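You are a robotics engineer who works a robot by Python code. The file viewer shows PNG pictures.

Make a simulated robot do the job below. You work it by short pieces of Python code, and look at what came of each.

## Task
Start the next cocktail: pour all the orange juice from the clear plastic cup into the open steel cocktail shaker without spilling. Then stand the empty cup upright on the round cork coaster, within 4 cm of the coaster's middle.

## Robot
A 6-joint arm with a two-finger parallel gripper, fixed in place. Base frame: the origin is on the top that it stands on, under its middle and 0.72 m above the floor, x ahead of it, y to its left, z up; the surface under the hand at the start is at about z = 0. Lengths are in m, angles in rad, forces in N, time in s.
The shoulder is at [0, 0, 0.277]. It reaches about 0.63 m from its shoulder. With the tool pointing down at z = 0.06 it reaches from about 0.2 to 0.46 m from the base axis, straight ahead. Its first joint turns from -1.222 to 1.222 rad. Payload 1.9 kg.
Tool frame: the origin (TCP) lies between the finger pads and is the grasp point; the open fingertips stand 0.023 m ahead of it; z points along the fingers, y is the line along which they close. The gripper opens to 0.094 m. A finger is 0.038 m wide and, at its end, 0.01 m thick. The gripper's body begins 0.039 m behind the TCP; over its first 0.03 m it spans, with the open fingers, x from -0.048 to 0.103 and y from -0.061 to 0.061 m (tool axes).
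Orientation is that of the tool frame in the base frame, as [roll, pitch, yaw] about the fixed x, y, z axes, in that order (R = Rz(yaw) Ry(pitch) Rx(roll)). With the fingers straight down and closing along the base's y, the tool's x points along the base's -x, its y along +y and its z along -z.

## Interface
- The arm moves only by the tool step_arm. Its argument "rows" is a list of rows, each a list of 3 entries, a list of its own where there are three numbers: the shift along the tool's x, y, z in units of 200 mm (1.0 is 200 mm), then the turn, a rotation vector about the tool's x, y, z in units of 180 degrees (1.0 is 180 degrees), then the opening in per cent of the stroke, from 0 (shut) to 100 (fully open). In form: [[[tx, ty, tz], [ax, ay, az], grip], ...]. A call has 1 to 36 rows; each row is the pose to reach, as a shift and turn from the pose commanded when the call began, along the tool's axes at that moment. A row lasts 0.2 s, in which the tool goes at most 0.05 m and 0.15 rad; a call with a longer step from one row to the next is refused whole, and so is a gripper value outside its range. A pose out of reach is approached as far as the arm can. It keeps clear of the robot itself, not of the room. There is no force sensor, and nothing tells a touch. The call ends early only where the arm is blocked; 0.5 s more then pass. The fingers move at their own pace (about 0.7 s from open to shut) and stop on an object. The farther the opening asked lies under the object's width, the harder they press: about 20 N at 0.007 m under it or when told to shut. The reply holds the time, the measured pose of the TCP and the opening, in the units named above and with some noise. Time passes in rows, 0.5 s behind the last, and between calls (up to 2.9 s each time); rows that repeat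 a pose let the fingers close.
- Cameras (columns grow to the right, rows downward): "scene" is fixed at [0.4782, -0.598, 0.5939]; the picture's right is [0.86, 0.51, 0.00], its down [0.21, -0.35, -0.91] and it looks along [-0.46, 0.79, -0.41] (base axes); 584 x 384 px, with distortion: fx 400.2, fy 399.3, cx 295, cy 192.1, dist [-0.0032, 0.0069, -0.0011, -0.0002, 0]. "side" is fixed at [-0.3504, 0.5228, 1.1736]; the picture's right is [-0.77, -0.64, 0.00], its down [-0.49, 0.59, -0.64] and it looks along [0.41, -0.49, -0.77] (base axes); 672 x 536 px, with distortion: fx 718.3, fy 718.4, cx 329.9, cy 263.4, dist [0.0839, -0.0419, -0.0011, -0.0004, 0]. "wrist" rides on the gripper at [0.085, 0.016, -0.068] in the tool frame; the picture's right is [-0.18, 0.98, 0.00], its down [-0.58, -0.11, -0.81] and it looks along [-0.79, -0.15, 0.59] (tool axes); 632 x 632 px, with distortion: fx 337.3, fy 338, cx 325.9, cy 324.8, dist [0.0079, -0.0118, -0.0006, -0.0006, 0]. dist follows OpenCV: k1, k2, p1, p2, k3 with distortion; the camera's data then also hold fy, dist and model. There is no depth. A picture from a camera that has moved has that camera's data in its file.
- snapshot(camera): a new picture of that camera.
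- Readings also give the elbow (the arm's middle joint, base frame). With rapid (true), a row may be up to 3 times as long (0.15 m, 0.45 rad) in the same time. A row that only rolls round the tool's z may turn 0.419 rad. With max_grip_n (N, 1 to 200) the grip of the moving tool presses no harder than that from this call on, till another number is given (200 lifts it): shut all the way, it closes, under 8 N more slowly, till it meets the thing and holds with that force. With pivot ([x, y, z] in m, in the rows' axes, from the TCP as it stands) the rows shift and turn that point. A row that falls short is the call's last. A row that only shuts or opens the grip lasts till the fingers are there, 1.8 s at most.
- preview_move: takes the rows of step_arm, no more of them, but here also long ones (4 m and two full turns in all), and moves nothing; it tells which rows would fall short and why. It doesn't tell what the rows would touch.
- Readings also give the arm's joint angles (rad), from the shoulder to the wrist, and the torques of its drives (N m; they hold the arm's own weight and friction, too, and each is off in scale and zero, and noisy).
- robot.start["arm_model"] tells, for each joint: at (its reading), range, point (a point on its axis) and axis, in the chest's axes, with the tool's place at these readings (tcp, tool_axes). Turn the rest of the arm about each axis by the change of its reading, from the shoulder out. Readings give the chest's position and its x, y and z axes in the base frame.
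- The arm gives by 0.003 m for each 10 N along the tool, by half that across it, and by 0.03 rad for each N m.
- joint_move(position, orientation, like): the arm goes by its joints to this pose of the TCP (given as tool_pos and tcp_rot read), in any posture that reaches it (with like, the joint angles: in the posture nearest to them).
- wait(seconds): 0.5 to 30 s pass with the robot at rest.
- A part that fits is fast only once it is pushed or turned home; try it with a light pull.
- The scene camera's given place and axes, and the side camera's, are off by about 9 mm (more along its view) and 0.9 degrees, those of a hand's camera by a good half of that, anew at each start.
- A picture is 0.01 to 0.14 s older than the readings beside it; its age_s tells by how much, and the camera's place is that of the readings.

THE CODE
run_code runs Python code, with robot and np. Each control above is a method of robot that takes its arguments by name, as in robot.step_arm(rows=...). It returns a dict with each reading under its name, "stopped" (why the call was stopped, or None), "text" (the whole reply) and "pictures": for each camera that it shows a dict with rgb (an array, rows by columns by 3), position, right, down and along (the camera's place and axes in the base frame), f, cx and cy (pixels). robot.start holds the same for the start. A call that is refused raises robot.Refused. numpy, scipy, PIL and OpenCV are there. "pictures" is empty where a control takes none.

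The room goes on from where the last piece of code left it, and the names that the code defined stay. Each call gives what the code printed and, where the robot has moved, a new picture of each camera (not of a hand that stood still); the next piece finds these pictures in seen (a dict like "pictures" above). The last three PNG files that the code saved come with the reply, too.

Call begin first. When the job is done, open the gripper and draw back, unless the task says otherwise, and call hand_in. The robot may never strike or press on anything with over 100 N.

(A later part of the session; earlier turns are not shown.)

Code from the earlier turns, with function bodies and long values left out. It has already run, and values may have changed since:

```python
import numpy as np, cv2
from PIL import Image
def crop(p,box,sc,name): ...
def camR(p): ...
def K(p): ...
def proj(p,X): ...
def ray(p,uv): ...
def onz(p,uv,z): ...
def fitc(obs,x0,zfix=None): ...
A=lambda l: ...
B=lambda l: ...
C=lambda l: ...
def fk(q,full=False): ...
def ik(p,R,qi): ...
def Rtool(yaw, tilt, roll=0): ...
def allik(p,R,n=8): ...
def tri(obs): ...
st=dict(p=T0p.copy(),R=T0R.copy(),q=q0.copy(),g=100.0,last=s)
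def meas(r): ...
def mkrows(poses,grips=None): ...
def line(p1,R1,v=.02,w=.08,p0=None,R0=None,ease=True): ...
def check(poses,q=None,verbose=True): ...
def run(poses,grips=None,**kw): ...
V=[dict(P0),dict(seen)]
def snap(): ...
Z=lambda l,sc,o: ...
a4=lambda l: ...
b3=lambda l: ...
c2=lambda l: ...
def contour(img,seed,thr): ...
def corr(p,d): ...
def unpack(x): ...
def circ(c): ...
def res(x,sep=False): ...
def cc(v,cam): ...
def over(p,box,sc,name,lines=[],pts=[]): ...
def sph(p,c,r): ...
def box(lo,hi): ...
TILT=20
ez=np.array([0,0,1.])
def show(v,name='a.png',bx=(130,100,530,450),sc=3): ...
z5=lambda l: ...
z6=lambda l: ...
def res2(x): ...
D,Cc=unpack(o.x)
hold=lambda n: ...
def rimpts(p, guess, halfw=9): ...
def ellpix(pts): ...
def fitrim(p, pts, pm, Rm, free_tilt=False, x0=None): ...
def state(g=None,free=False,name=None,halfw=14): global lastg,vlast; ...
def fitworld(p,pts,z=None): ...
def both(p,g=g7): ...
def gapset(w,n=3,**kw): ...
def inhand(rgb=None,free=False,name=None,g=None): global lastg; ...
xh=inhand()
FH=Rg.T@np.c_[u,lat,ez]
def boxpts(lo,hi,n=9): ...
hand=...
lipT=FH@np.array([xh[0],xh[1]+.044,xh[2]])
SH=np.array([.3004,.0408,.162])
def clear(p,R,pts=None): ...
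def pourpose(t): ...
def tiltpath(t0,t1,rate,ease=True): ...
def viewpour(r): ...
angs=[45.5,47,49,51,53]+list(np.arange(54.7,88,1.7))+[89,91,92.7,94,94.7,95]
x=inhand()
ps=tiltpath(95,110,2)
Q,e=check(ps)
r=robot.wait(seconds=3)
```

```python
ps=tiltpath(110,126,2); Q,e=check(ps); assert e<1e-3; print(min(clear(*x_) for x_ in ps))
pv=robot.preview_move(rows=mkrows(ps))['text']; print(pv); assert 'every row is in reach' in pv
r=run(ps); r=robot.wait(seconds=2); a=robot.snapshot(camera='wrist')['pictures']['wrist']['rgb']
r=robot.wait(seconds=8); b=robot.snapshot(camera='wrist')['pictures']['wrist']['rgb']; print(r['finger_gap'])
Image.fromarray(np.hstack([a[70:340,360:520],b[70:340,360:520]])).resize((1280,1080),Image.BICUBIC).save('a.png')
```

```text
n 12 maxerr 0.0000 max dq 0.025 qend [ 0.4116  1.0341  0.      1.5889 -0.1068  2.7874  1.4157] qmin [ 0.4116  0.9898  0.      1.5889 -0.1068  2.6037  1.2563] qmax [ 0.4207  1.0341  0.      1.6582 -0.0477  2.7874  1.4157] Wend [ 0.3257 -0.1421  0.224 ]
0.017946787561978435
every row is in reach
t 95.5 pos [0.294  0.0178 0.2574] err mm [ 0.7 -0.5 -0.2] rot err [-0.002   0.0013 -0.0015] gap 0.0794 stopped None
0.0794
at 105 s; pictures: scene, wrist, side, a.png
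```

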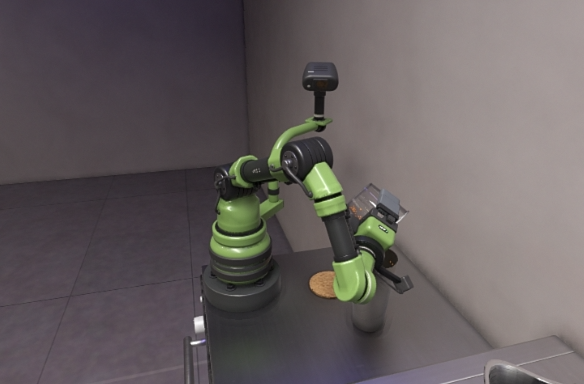

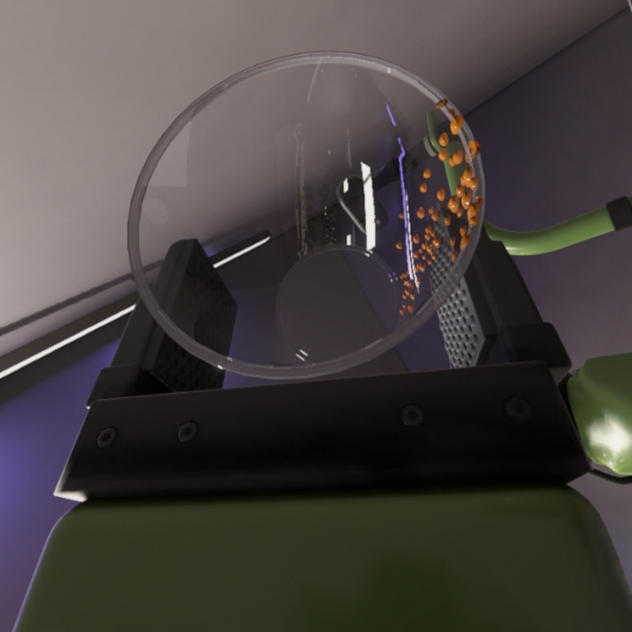

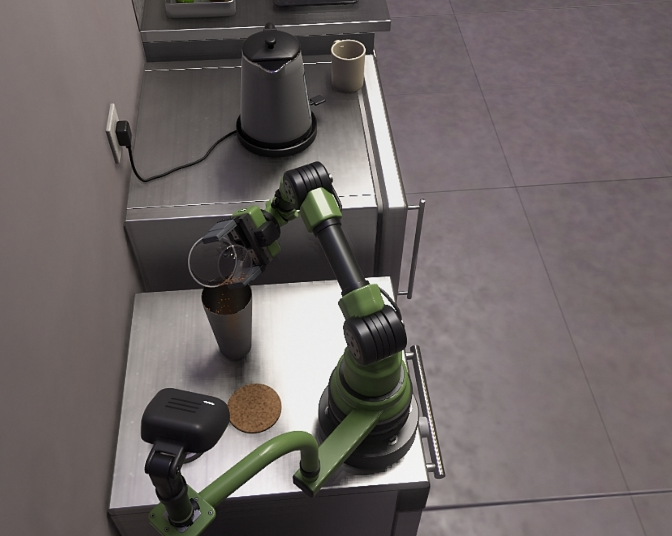

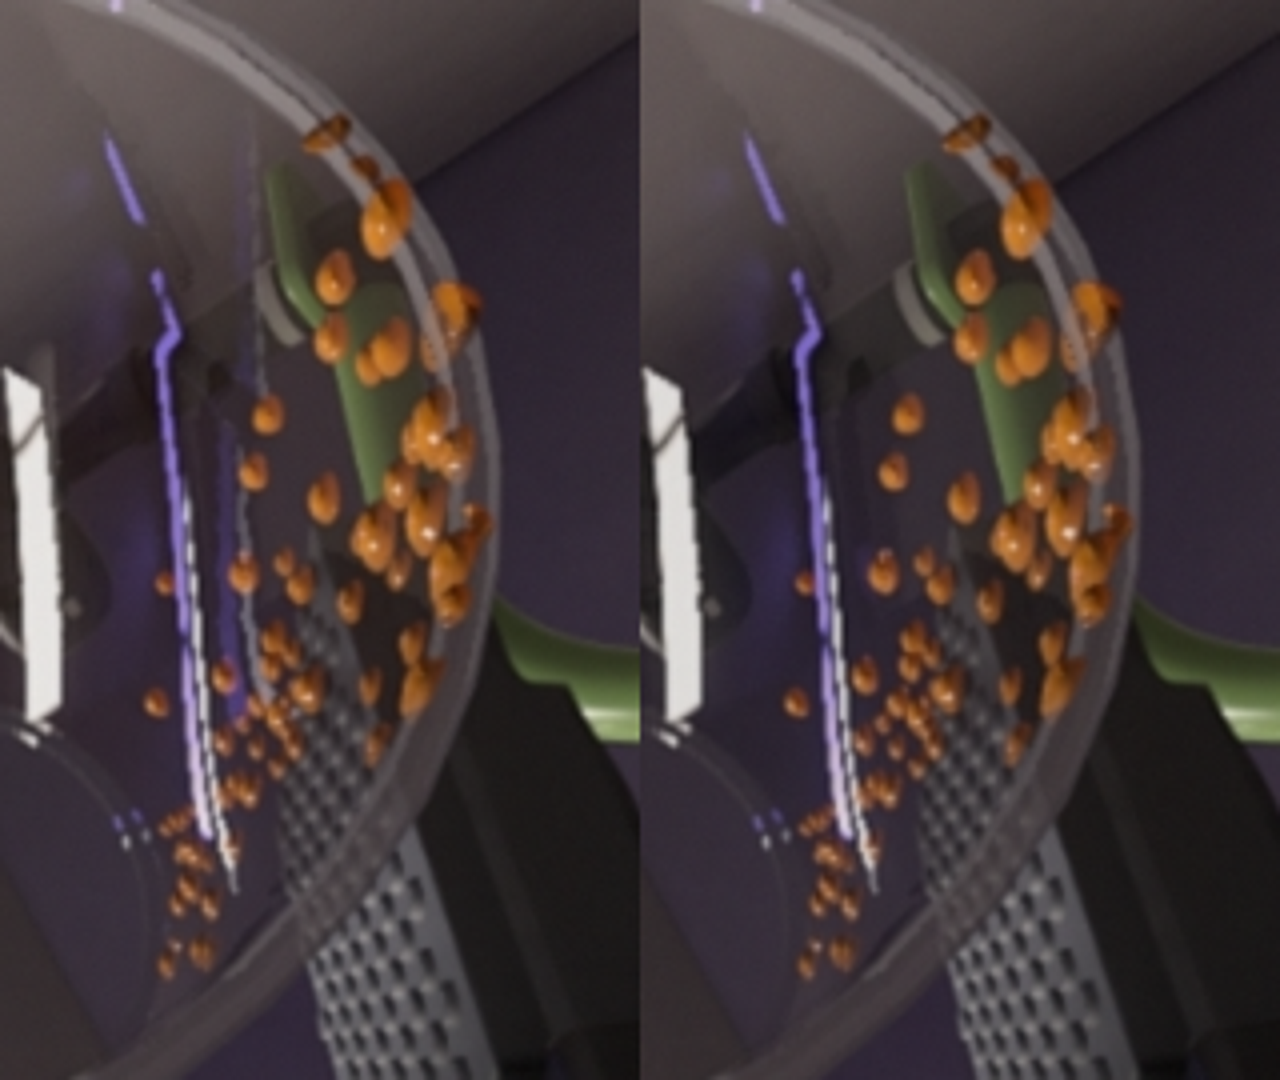

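```python
ps=tiltpath(126,0,4.2); Q,e=check(ps); assert e<1e-3; print(min(clear(*x_) for x_ in ps))
ps=tiltpath(126,60,4)+tiltpath(60,0,4)
r=run(ps[:len(tiltpath(126,60,4))]); r=run(tiltpath(60,0,4)); r=robot.wait(seconds=.5)
x=inhand(g=[(322,57),(133,235),(479,190),(290,373),(200,103),(435,96),(190,339),(430,307)])
```

```text
n 42 maxerr 0.0000 max dq 0.062 qend [ 0.559   0.6005  0.      2.2381  0.5321  1.6392 -0.217 ] qmin [ 0.4117  0.6005  0.      1.5895 -0.1063  1.6392 -0.217 ] qmax [0.559  1.0336 0.     2.2381 0.5321 2.7856 1.4139] Wend [ 0.2114 -0.1321  0.2899]
0.014388185901746783
t 110.4 pos [0.2312 0.0227 0.2332] err mm [ 0.  -1.   1.6] rot err [-0.0009  0.0019  0.0013] gap 0.0794 stopped None
t 114.7 pos [0.2249 0.0252 0.2329] err mm [-0.2  1.   0.1] rot err [0.0008 0.0056 0.0011] gap 0.0794 stopped None
in hand mm [21.  -0.4 34.3  1.8] rms 0.11 ellipse px [305.3 214.1 305.6 359. ]
at 116 s; pictures: scene, wrist, side
```

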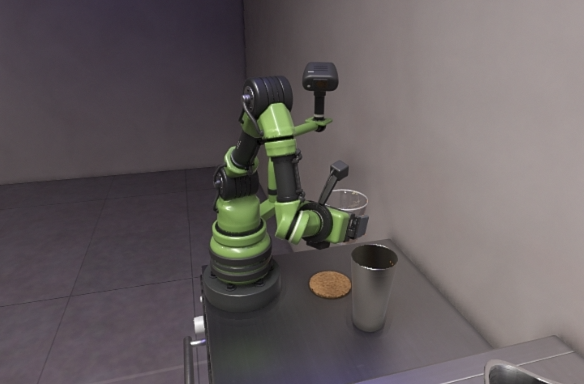

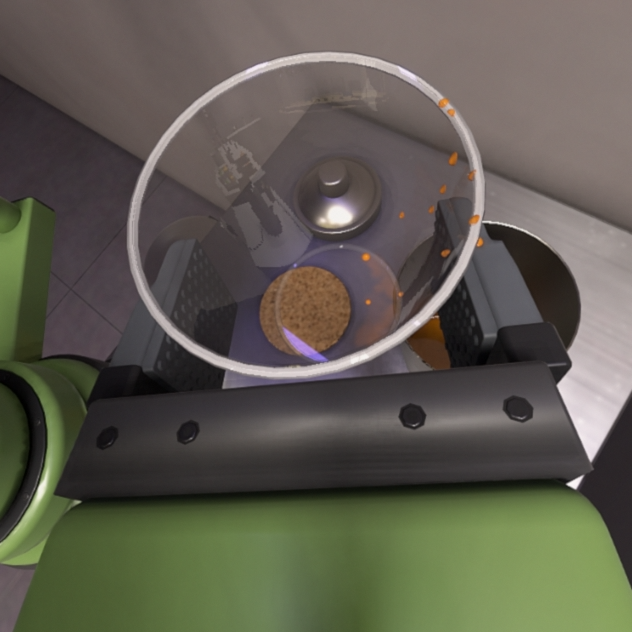

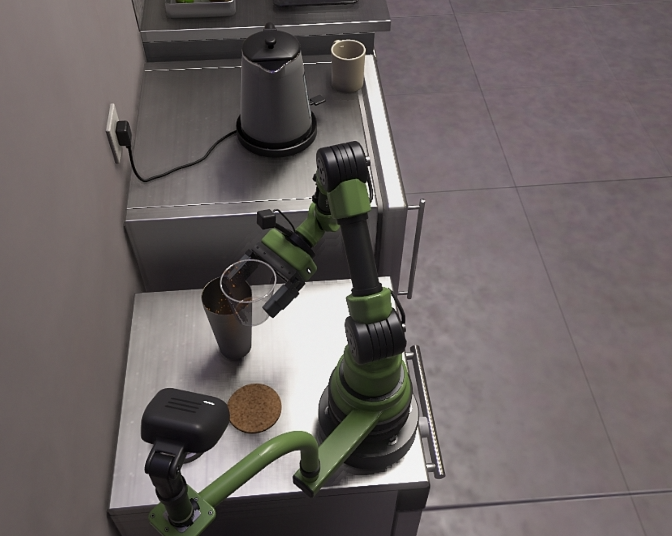

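```python
print('plinth',[np.hypot(*onz(cc(V[2],'wrist'),[(249,190),(235,243)],z)[:,:2].T) for z in (0,.04)])
print('cap',onz(cc(V[3],'wrist'),[(274,110),(274,155)],0.0))
CO=np.array([.1772,.1148,0])
hand2=np.r_[boxpts((-.02,.047,-.04),(.02,.063,.023)),boxpts((-.02,-.063,-.04),(.02,-.047,.023)),hand]
for yw in (85,88,91,94):
    R_=Rtool(yw,TILT); u_=np.array([np.cos(np.radians(yw)),np.sin(np.radians(yw)),0])
    for back,z in ((.07,.23),(.06,.16),(.021,.12),(.021,.054),(.06,.054)):
        p_=CO-back*u_+z*ez; q,e=ik(p_,R_,st['q']); P=p_+hand2@R_.T
        print(yw,back,z,'shaker %.3f'%clear(p_,R_,hand2),'min r %.3f'%np.hypot(P[:,0],P[:,1]).min(),'ik %.4f'%e,q.round(2))
```

```text
plinth [array([0.0888, 0.0867]), array([0.1034, 0.1042])]
cap [[0.2359 0.2442 0.    ]
 [0.2203 0.1909 0.    ]]
85 0.07 0.23 shaker 0.046 min r 0.105 ik 0.0000 [ 0.62  0.53  0.    2.53  0.58  1.5  -0.36]
85 0.06 0.16 shaker 0.021 min r 0.106 ik 0.0000 [ 0.57  0.9   0.    2.51  0.82  1.31 -0.62]
85 0.021 0.12 shaker 0.022 min r 0.106 ik 0.0000 [ 0.37  1.11  0.    2.49  1.1   1.34 -0.87]
85 0.021 0.054 shaker 0.028 min r 0.106 ik 0.0000 [ 0.37  1.4   0.    2.29  1.15  1.33 -0.96]
85 0.06 0.054 shaker 0.028 min r 0.106 ik 0.0000 [ 0.57  1.38  0.    2.23  0.96  1.23 -0.82]
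88 0.07 0.23 shaker 0.045 min r 0.110 ik 0.0000 [ 0.59  0.54  0.    2.48  0.54  1.53 -0.34]
88 0.06 0.16 shaker 0.017 min r 0.111 ik 0.0000 [ 0.54  0.89  0.    2.46  0.77  1.33 -0.57]
88 0.021 0.12 shaker 0.019 min r 0.112 ik 0.0000 [ 0.35  1.1   0.    2.45  1.05  1.33 -0.81]
88 0.021 0.054 shaker 0.024 min r 0.112 ik 0.0000 [ 0.35  1.39  0.    2.26  1.1   1.31 -0.9 ]
88 0.06 0.054 shaker 0.024 min r 0.111 ik 0.0000 [ 0.54  1.36  0.    2.19  0.9   1.24 -0.76]
91 0.07 0.23 shaker 0.045 min r 0.116 ik 0.0000 [ 0.55  0.56  0.    2.42  0.5   1.56 -0.32]
91 0.06 0.16 shaker 0.013 min r 0.116 ik 0.0000 [ 0.51  0.89  0.    2.41  0.71  1.35 -0.53]
91 0.021 0.12 shaker 0.015 min r 0.118 ik 0.0000 [ 0.34  1.09  0.    2.41  0.99  1.32 -0.75]
91 0.021 0.054 shaker 0.020 min r 0.118 ik 0.0000 [ 0.34  1.37  0.    2.22  1.04  1.3  -0.84]
91 0.06 0.054 shaker 0.020 min r 0.116 ik 0.0000 [ 0.51  1.35  0.    2.15  0.84  1.25 -0.7 ]
94 0.07 0.23 shaker 0.044 min r 0.122 ik 0.0000 [ 0.52  0.57  0.    2.37  0.45  1.59 -0.31]
94 0.06 0.16 shaker 0.009 min r 0.122 ik 0.0000 [ 0.49  0.89  0.    2.36  0.66  1.38 -0.49]
94 0.021 0.12 shaker 0.011 min r 0.124 ik 0.0000 [ 0.32  1.08  0.    2.37  0.94  1.32 -0.69]
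94 0.021 0.054 shaker 0.016 min r 0.124 ik 0.0000 [ 0.32  1.36  0.    2.19  0.99  1.29 -0.78]
94 0.06 0.054 shaker 0.016 min r 0.122 ik 0.0000 [ 0.49  1.34  0.    2.11  0.79  1.26 -0.65]
at 116 s; pictures: none, as the robot has not moved
```

```python
Rp=Rtool(88,TILT); up_=np.array([np.cos(np.radians(88)),np.sin(np.radians(88)),0])
w1=CO-.05*up_+.225*ez; w2=CO-.021*up_+.075*ez
ps=line(w1,Rp,v=.015); ps2=line(w2,Rp,v=.016,p0=w1,R0=Rp)
Q,e=check(ps+ps2); assert e<1e-3; print(min(clear(*x_) for x_ in ps+ps2))
pv=robot.preview_move(rows=mkrows(ps+ps2))['text']; print(pv); assert 'every row is in reach' in pv
r=run(ps); r=run(ps2); r=robot.wait(seconds=.5); x=inhand(); v=snap()
pm,Rm=meas(r); cb=pm+Rm@FH@np.array([x[0],x[1],x[2]-.0844]); print('cup bottom',cb)
over(cc(v,'wrist'),(60,20,600,450),2,'a.png',[circ(Cc['co']),circ([cb[0],cb[1],cb[2],.0318])])
over(cc(v,'scene'),(230,180,420,340),5,'b.png',[circ(Cc['co']),circ([cb[0],cb[1],cb[2],.0318])])
```

```text
n 22 maxerr 0.0000 max dq 0.079 qend [ 0.3539  1.2991  0.      2.3257  1.0882  1.3151 -0.8819] qmin [ 0.3539  0.5574  0.      2.2528  0.5371  1.3084 -0.8819] qmax [ 0.5567  1.2991  0.      2.5304  1.0882  1.6316 -0.2237] Wend [ 0.171  -0.063   0.1321]
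0.01911624738354381
every row is in reach
t 122.1 pos [0.1758 0.0651 0.2258] err mm [0.3 0.3 0.8] rot err [0.0004 0.0033 0.0021] gap 0.0794 stopped None
t 125.4 pos [0.1759 0.0928 0.0752] err mm [-0.6 -1.   0.2] rot err [0.0004 0.0026 0.0002] gap 0.0793 stopped None
in hand mm [21.  -0.4 34.3  1.9] rms 0.11 ellipse px [305.3 214.1 305.7 359.1]
cup bottom [0.176  0.1137 0.0252]
at 126 s; pictures: scene, wrist, side, a.png, b.png
```

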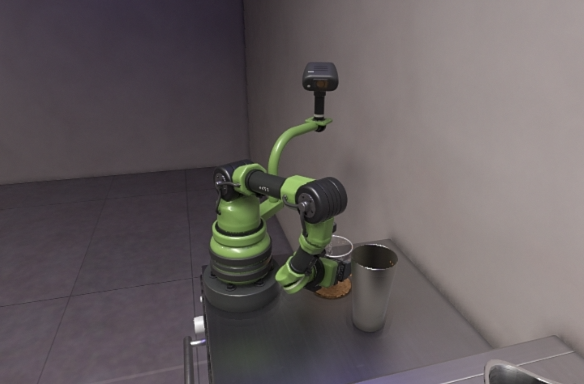

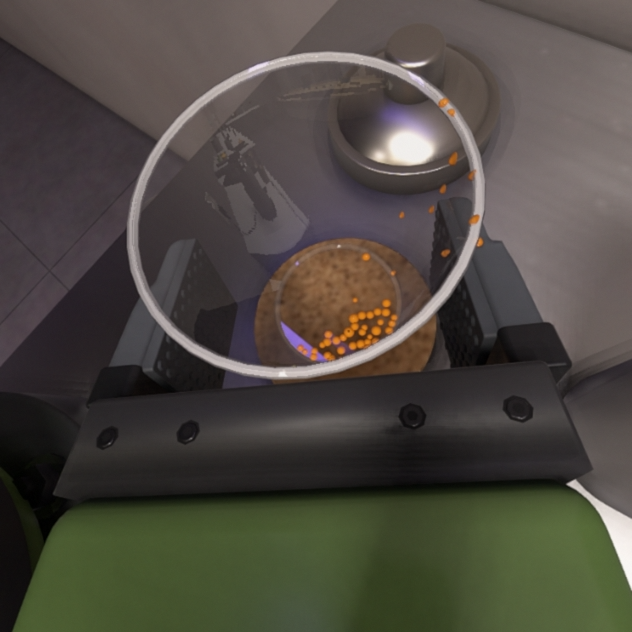

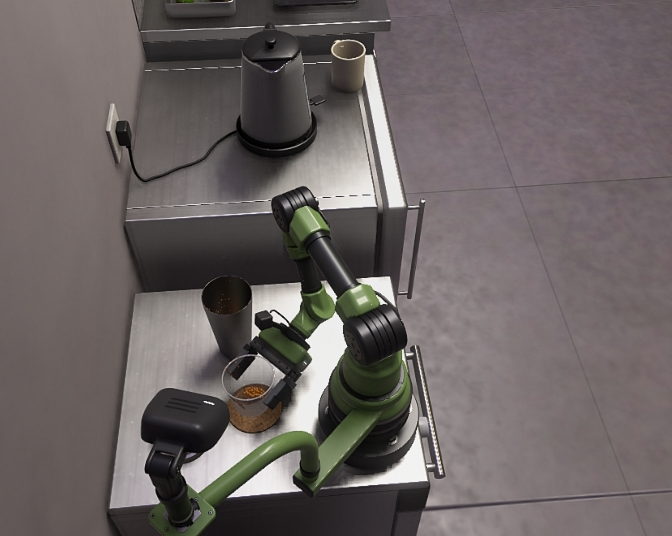

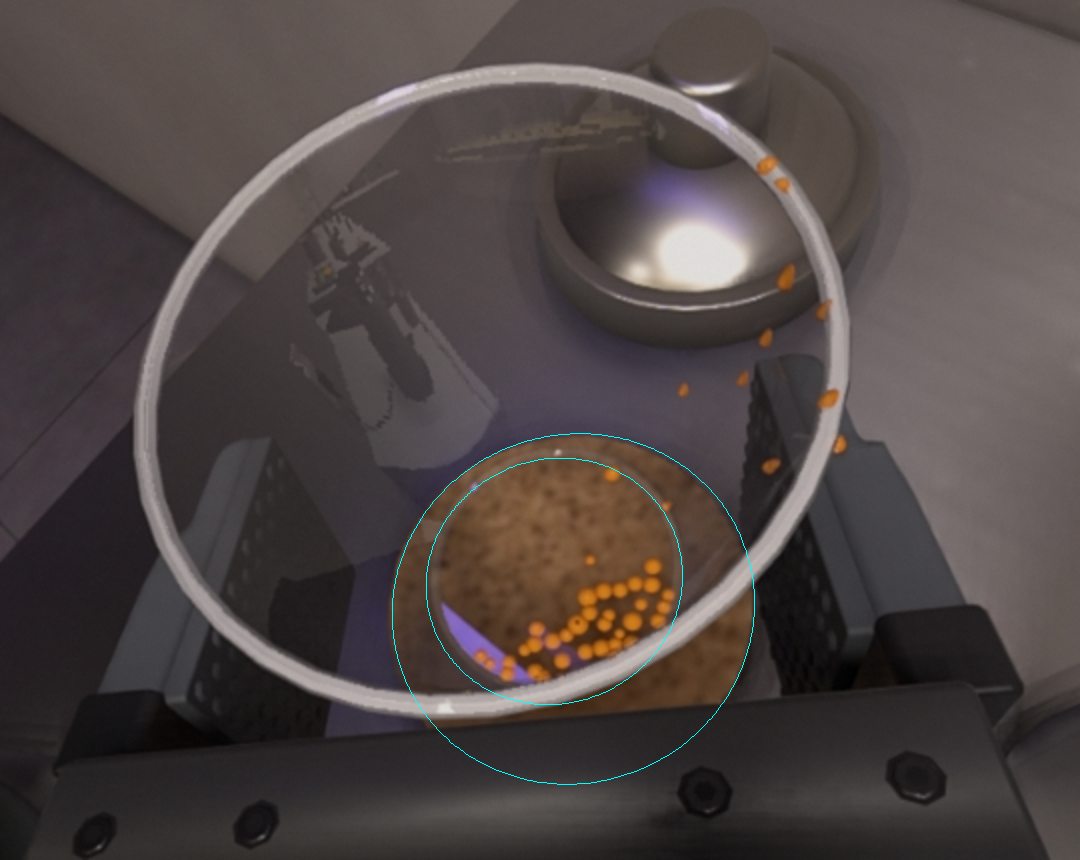

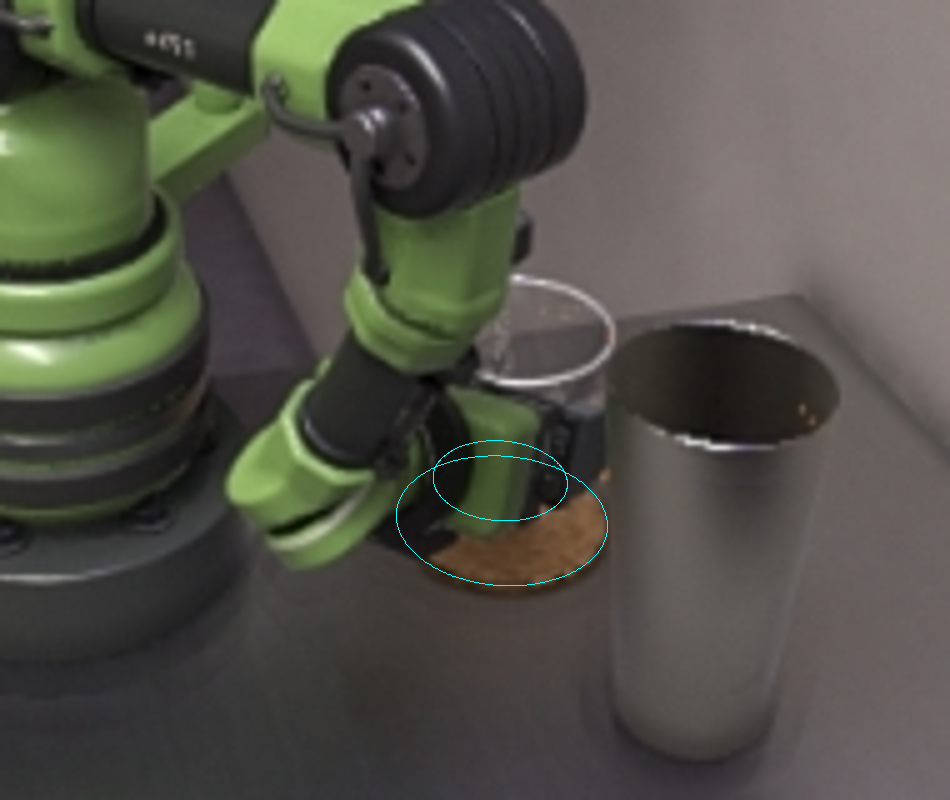

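```python
for z in (.058,.0555,.0535):
    r=run(line(CO-.0205*up_+z*ez,Rp,v=.004)); r=robot.wait(seconds=.5); print(r['tool_pos'],r['joint torques']); x=inhand()
    if x[2]>.0349: break
```

```text
t 127.5 pos [0.1762 0.095  0.0584] err mm [-0.3  0.7  0.4] rot err [0.0004 0.0026 0.0002] gap 0.0793 stopped None
[0.1762, 0.095, 0.0582] [0.19, -5.25, -0.16, 1.4, -0.37, 0.54, -0.01]
in hand mm [21.  -0.4 34.4  1.9] rms 0.11 ellipse px [305.3 214.  305.8 359. ]
t 128.7 pos [0.1769 0.0934 0.0564] err mm [ 0.4 -0.9  0.9] rot err [0.0024 0.0039 0.002 ] gap 0.0793 stopped None
[0.177, 0.0933, 0.0564] [0.23, -5.36, -0.08, 1.33, -0.38, 0.55, -0.01]
in hand mm [21.  -0.4 34.4  1.9] rms 0.11 ellipse px [305.3 214.  305.8 359. ]
t 129.8 pos [0.1757 0.0931 0.0548] err mm [-0.8 -1.2  1.3] rot err [0.0034 0.0038 0.003 ] gap 0.0798 stopped None
[0.1758, 0.093, 0.0546] [0.24, -4.76, -0.13, 0.76, -0.11, 0.25, 0.01]
in hand mm [21.4 -0.5 34.9  1.4] rms 0.13 ellipse px [304.6 211.7 306.1 363.1]
at 130 s; pictures: scene, wrist, side
```

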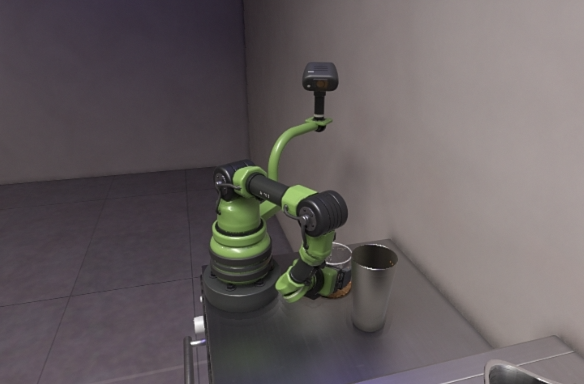

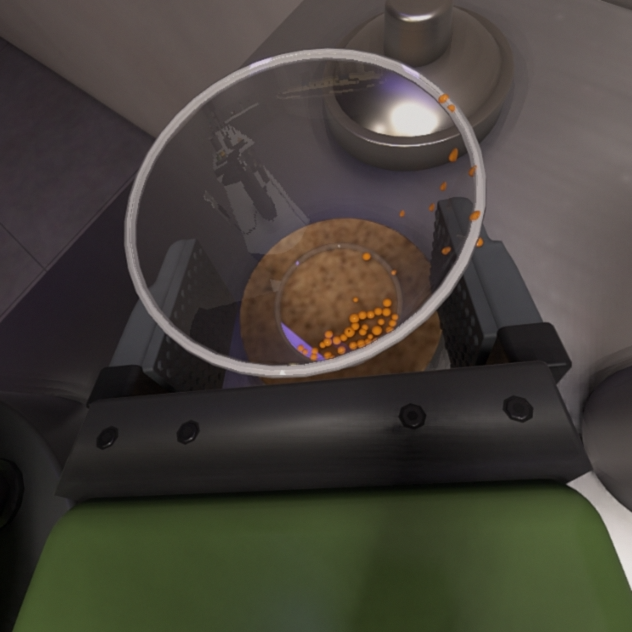

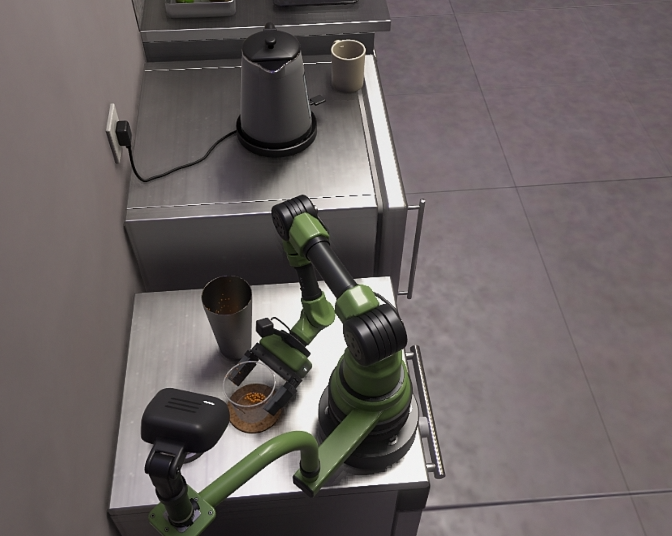

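```python
r=run(hold(6),[100.]*6); r=robot.wait(seconds=.5); print(r['finger_gap']); x=inhand()
assert r['finger_gap']>.092
ps=line(CO-.066*up_+.057*ez,Rp,v=.007); Q,e=check(ps); assert e<1e-3; print(min(clear(*x_,hand2) for x_ in ps))
r=run(ps)
```

```text
t 131.8 pos [0.1768 0.0952 0.0529] err mm [ 0.3  0.9 -0.6] rot err [0.0034 0.0038 0.003 ] gap 0.094 stopped None
0.094
in hand mm [21.4 -0.4 36.1  0.7] rms 0.16 ellipse px [304.  209.  309.6 370.7]
n 11 maxerr 0.0000 max dq 0.033 qend [ 0.5682  1.3478  0.      2.1903  0.8663  1.2312 -0.734 ] qmin [ 0.3561  1.3478  0.      2.1903  0.8663  1.2312 -0.8975] qmax [ 0.5682  1.3871  0.      2.253   1.0949  1.3117 -0.734 ] Wend [ 0.1694 -0.108   0.1141]
0.023427602140156427
t 134.9 pos [0.1745 0.0482 0.0566] err mm [-0.4 -0.6 -0.4] rot err [0.0034 0.0038 0.001 ] gap 0.094 stopped None
at 135 s; pictures: scene, wrist, side
```

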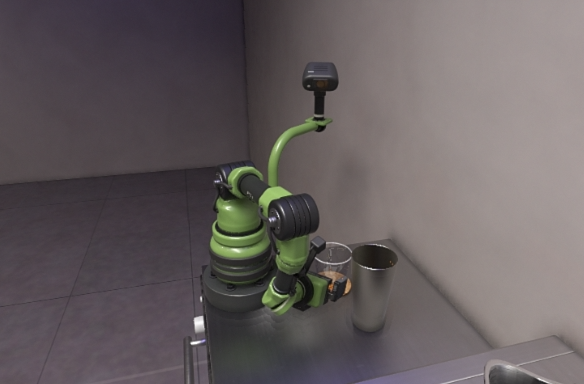

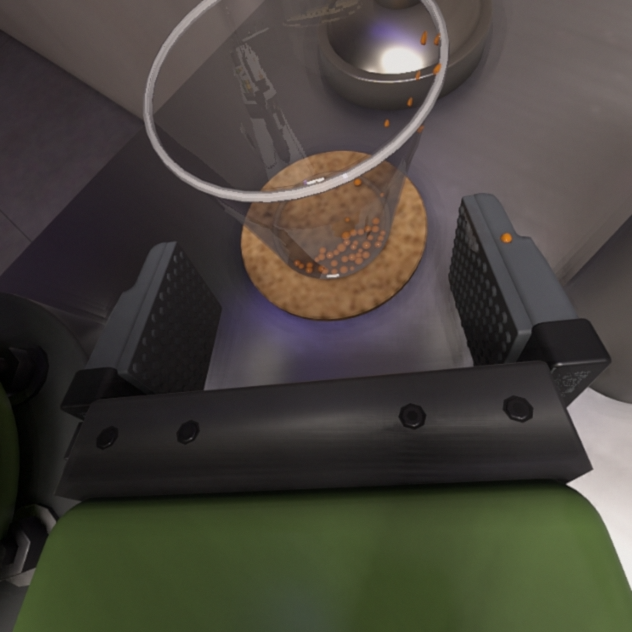

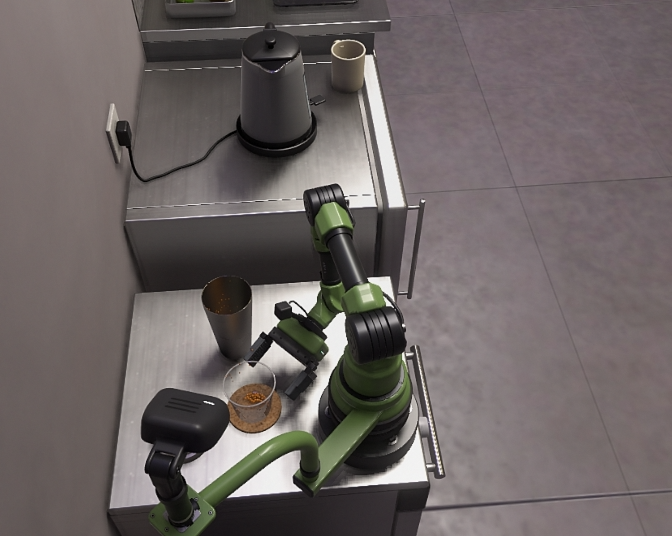

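```python
w1=np.array([.174,.0,.13]); w2=np.array([.176,-.04,.26])
ps=line(w1,Rp,v=.018); ps2=line(w2,Rp,v=.022,p0=w1,R0=Rp); ps3=line([.26,-.04,.29],Rtool(80,35),v=.022,p0=w2,R0=Rp)
Q,e=check(ps+ps2+ps3); assert e<1e-3; print(min(clear(*x_,hand2) for x_ in ps+ps2+ps3))
r=run(ps+ps2+ps3); r=robot.wait(seconds=1); v=snap()
over(cc(v,'wrist'),(190,40,480,400),3,'a.png',[circ(Cc['co']),circ(Cc['sh'])])
over(cc(v,'scene'),(190,210,450,384),5,'b.png',[circ(Cc['co']),circ(Cc['sh'])])
crop(v['side'],(110,250,450,520),4,'c.png')
```

```text
n 25 maxerr 0.0000 max dq 0.113 qend [0.6372 0.4176 0.     1.883  0.2857 1.7591 0.1919] qmin [ 0.5761  0.4176  0.      1.883   0.0809  1.2309 -0.7249] qmax [0.8573 1.3354 0.     2.2649 0.8547 1.9052 0.1919] Wend [ 0.2362 -0.1747  0.3858]
0.0199000473113108
t 140.3 pos [ 0.2594 -0.0407  0.2913] err mm [-0.6 -0.7  1.3] rot err [-0.0036  0.0022 -0.0031] gap 0.094 stopped None
at 141 s; pictures: scene, wrist, side, a.png, b.png, c.png
```

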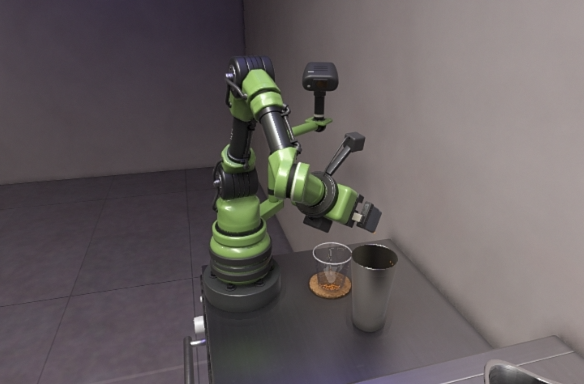

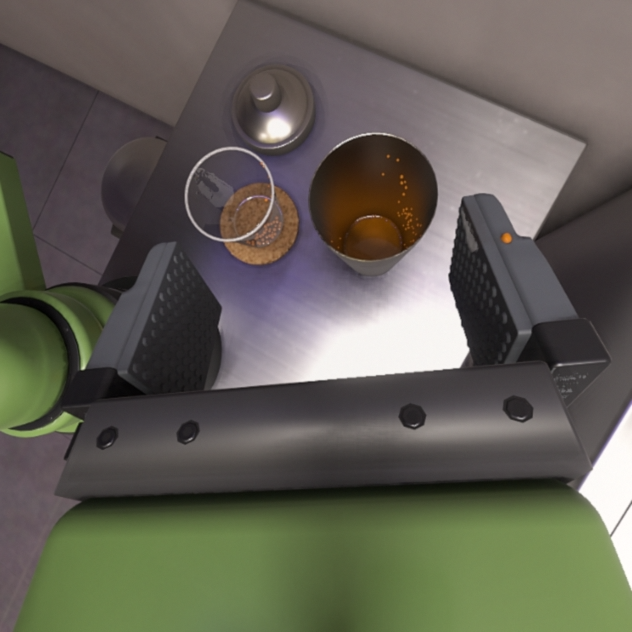

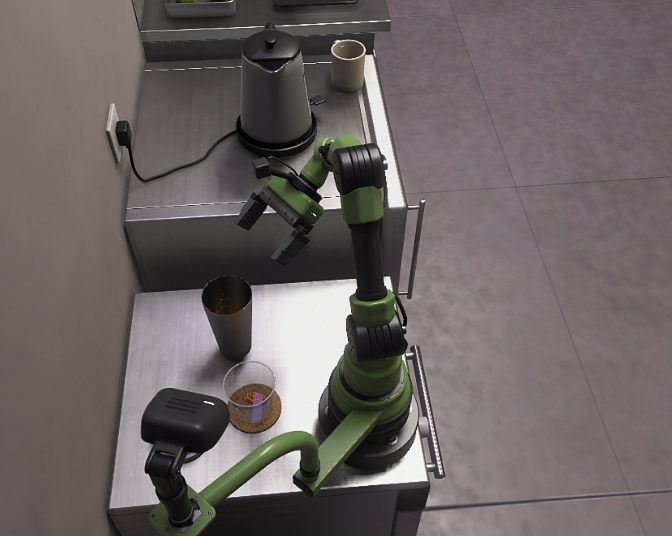

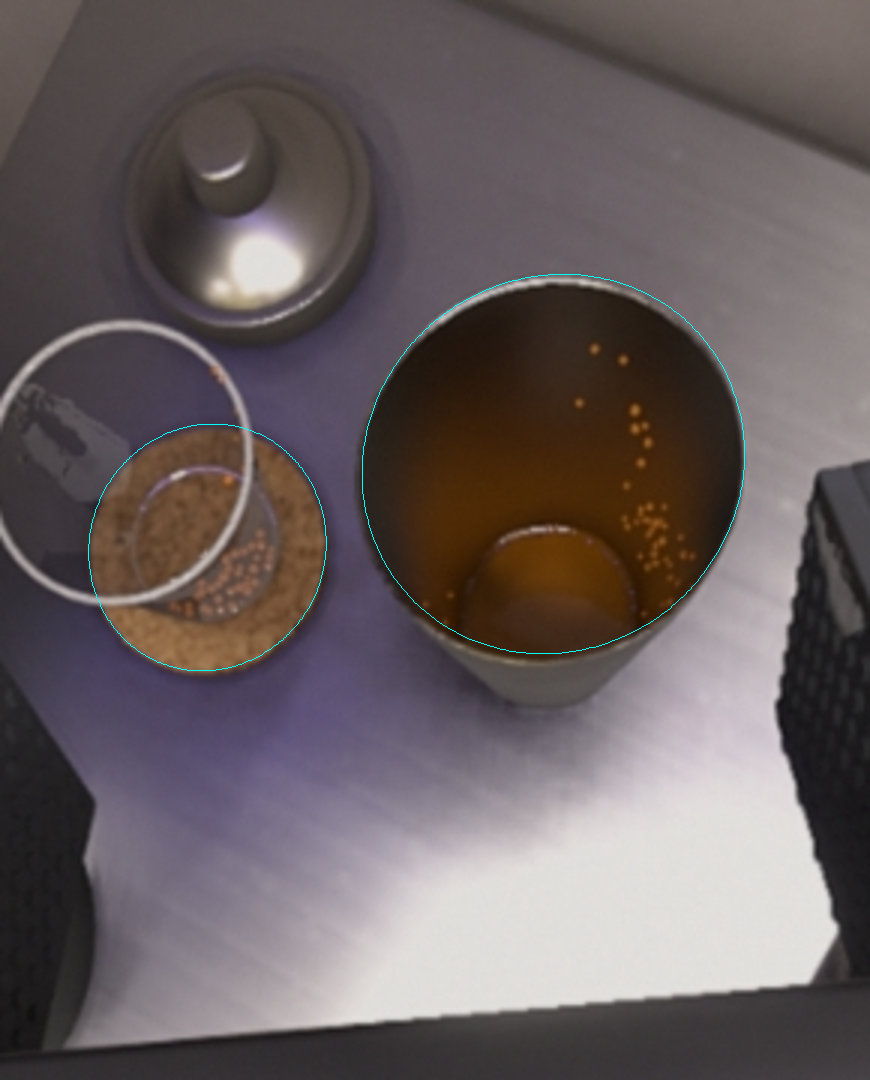

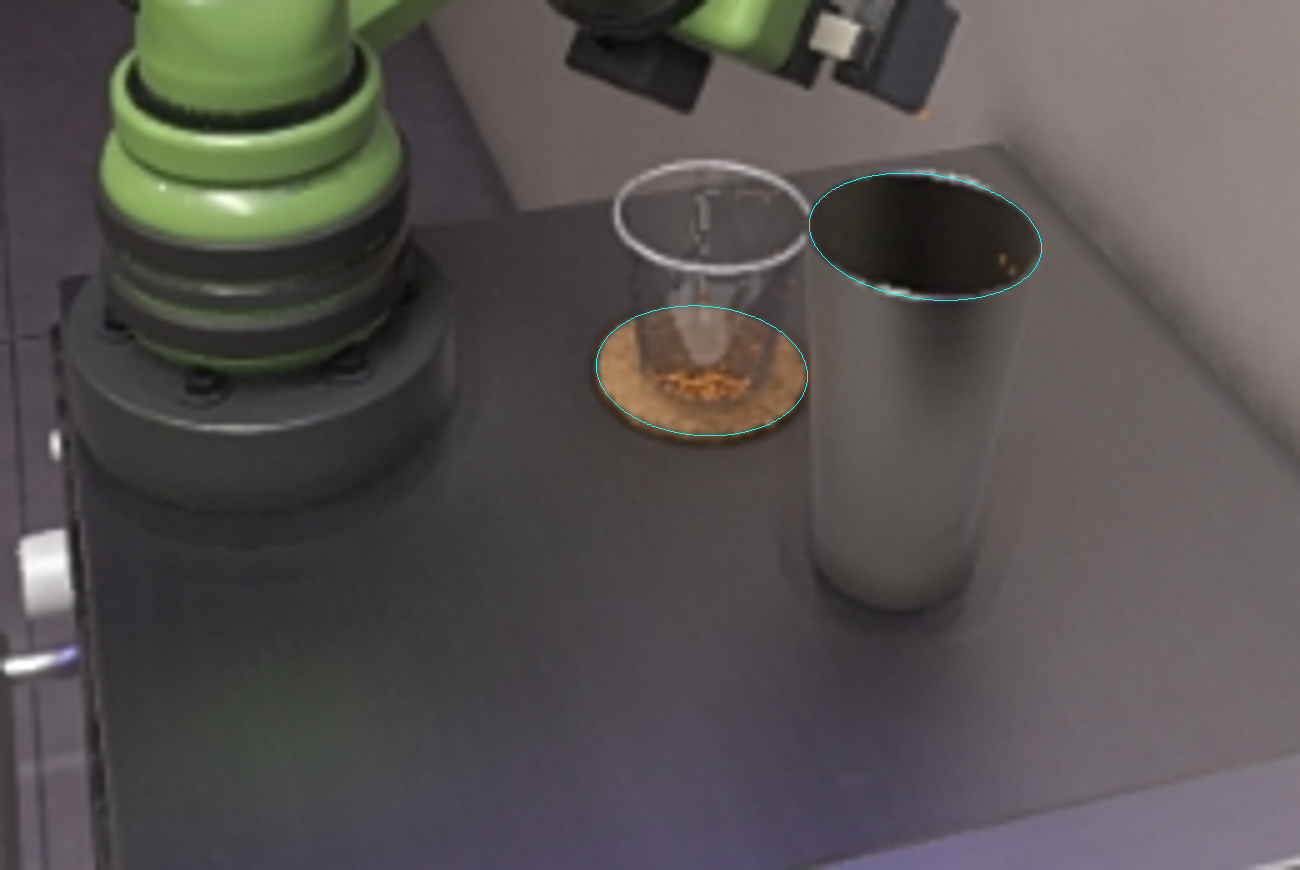

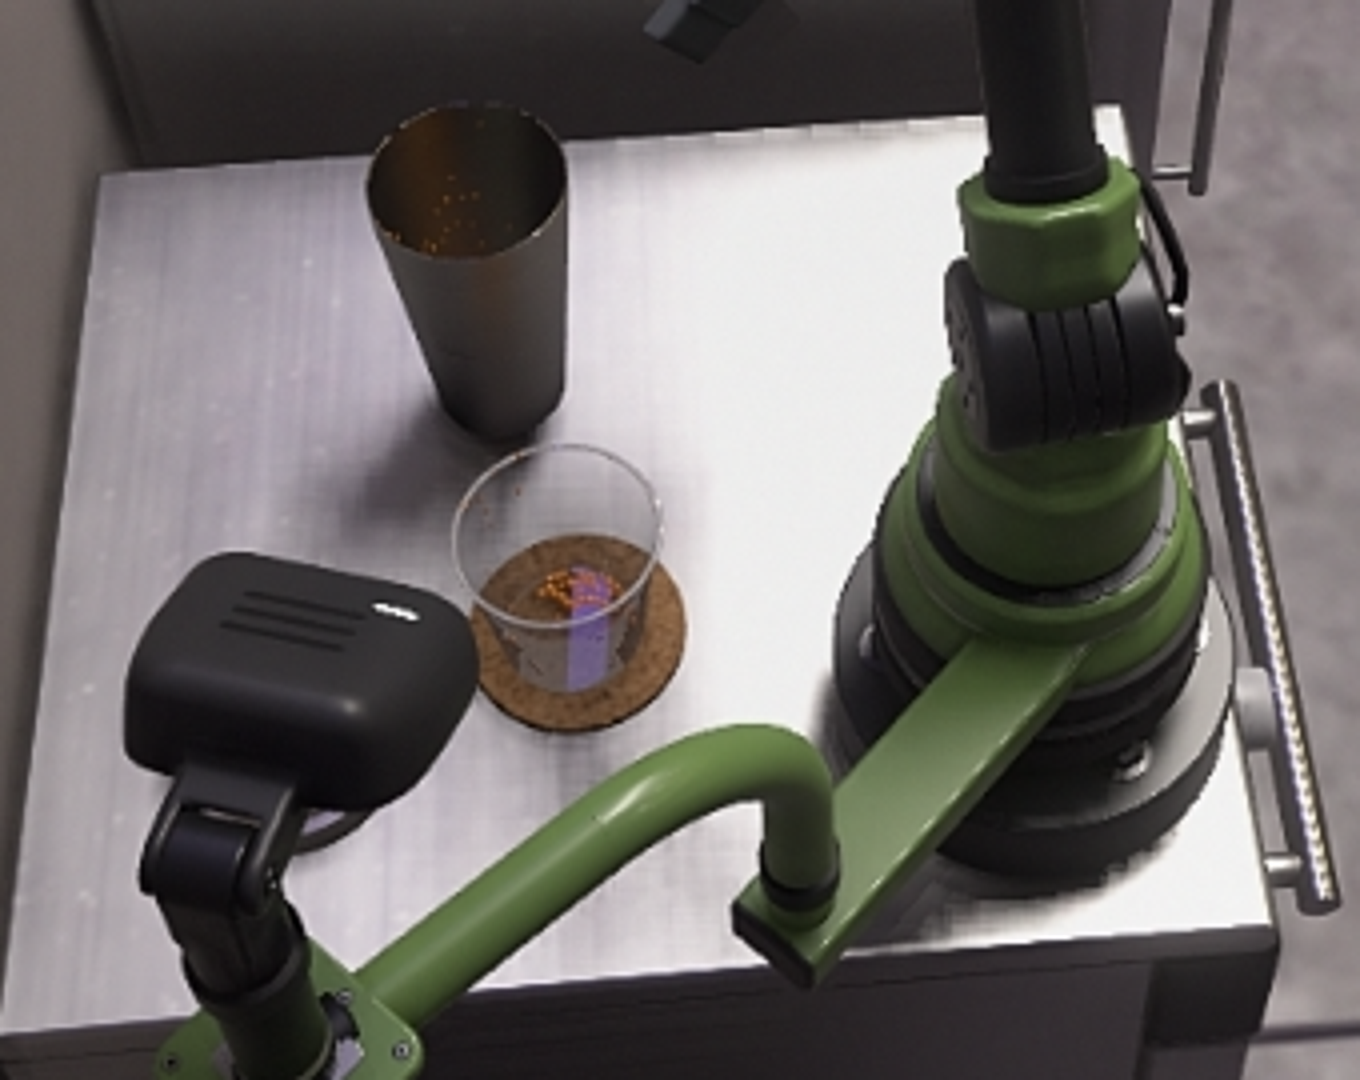

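Request:
hand_in()

```text
Handed in.
```

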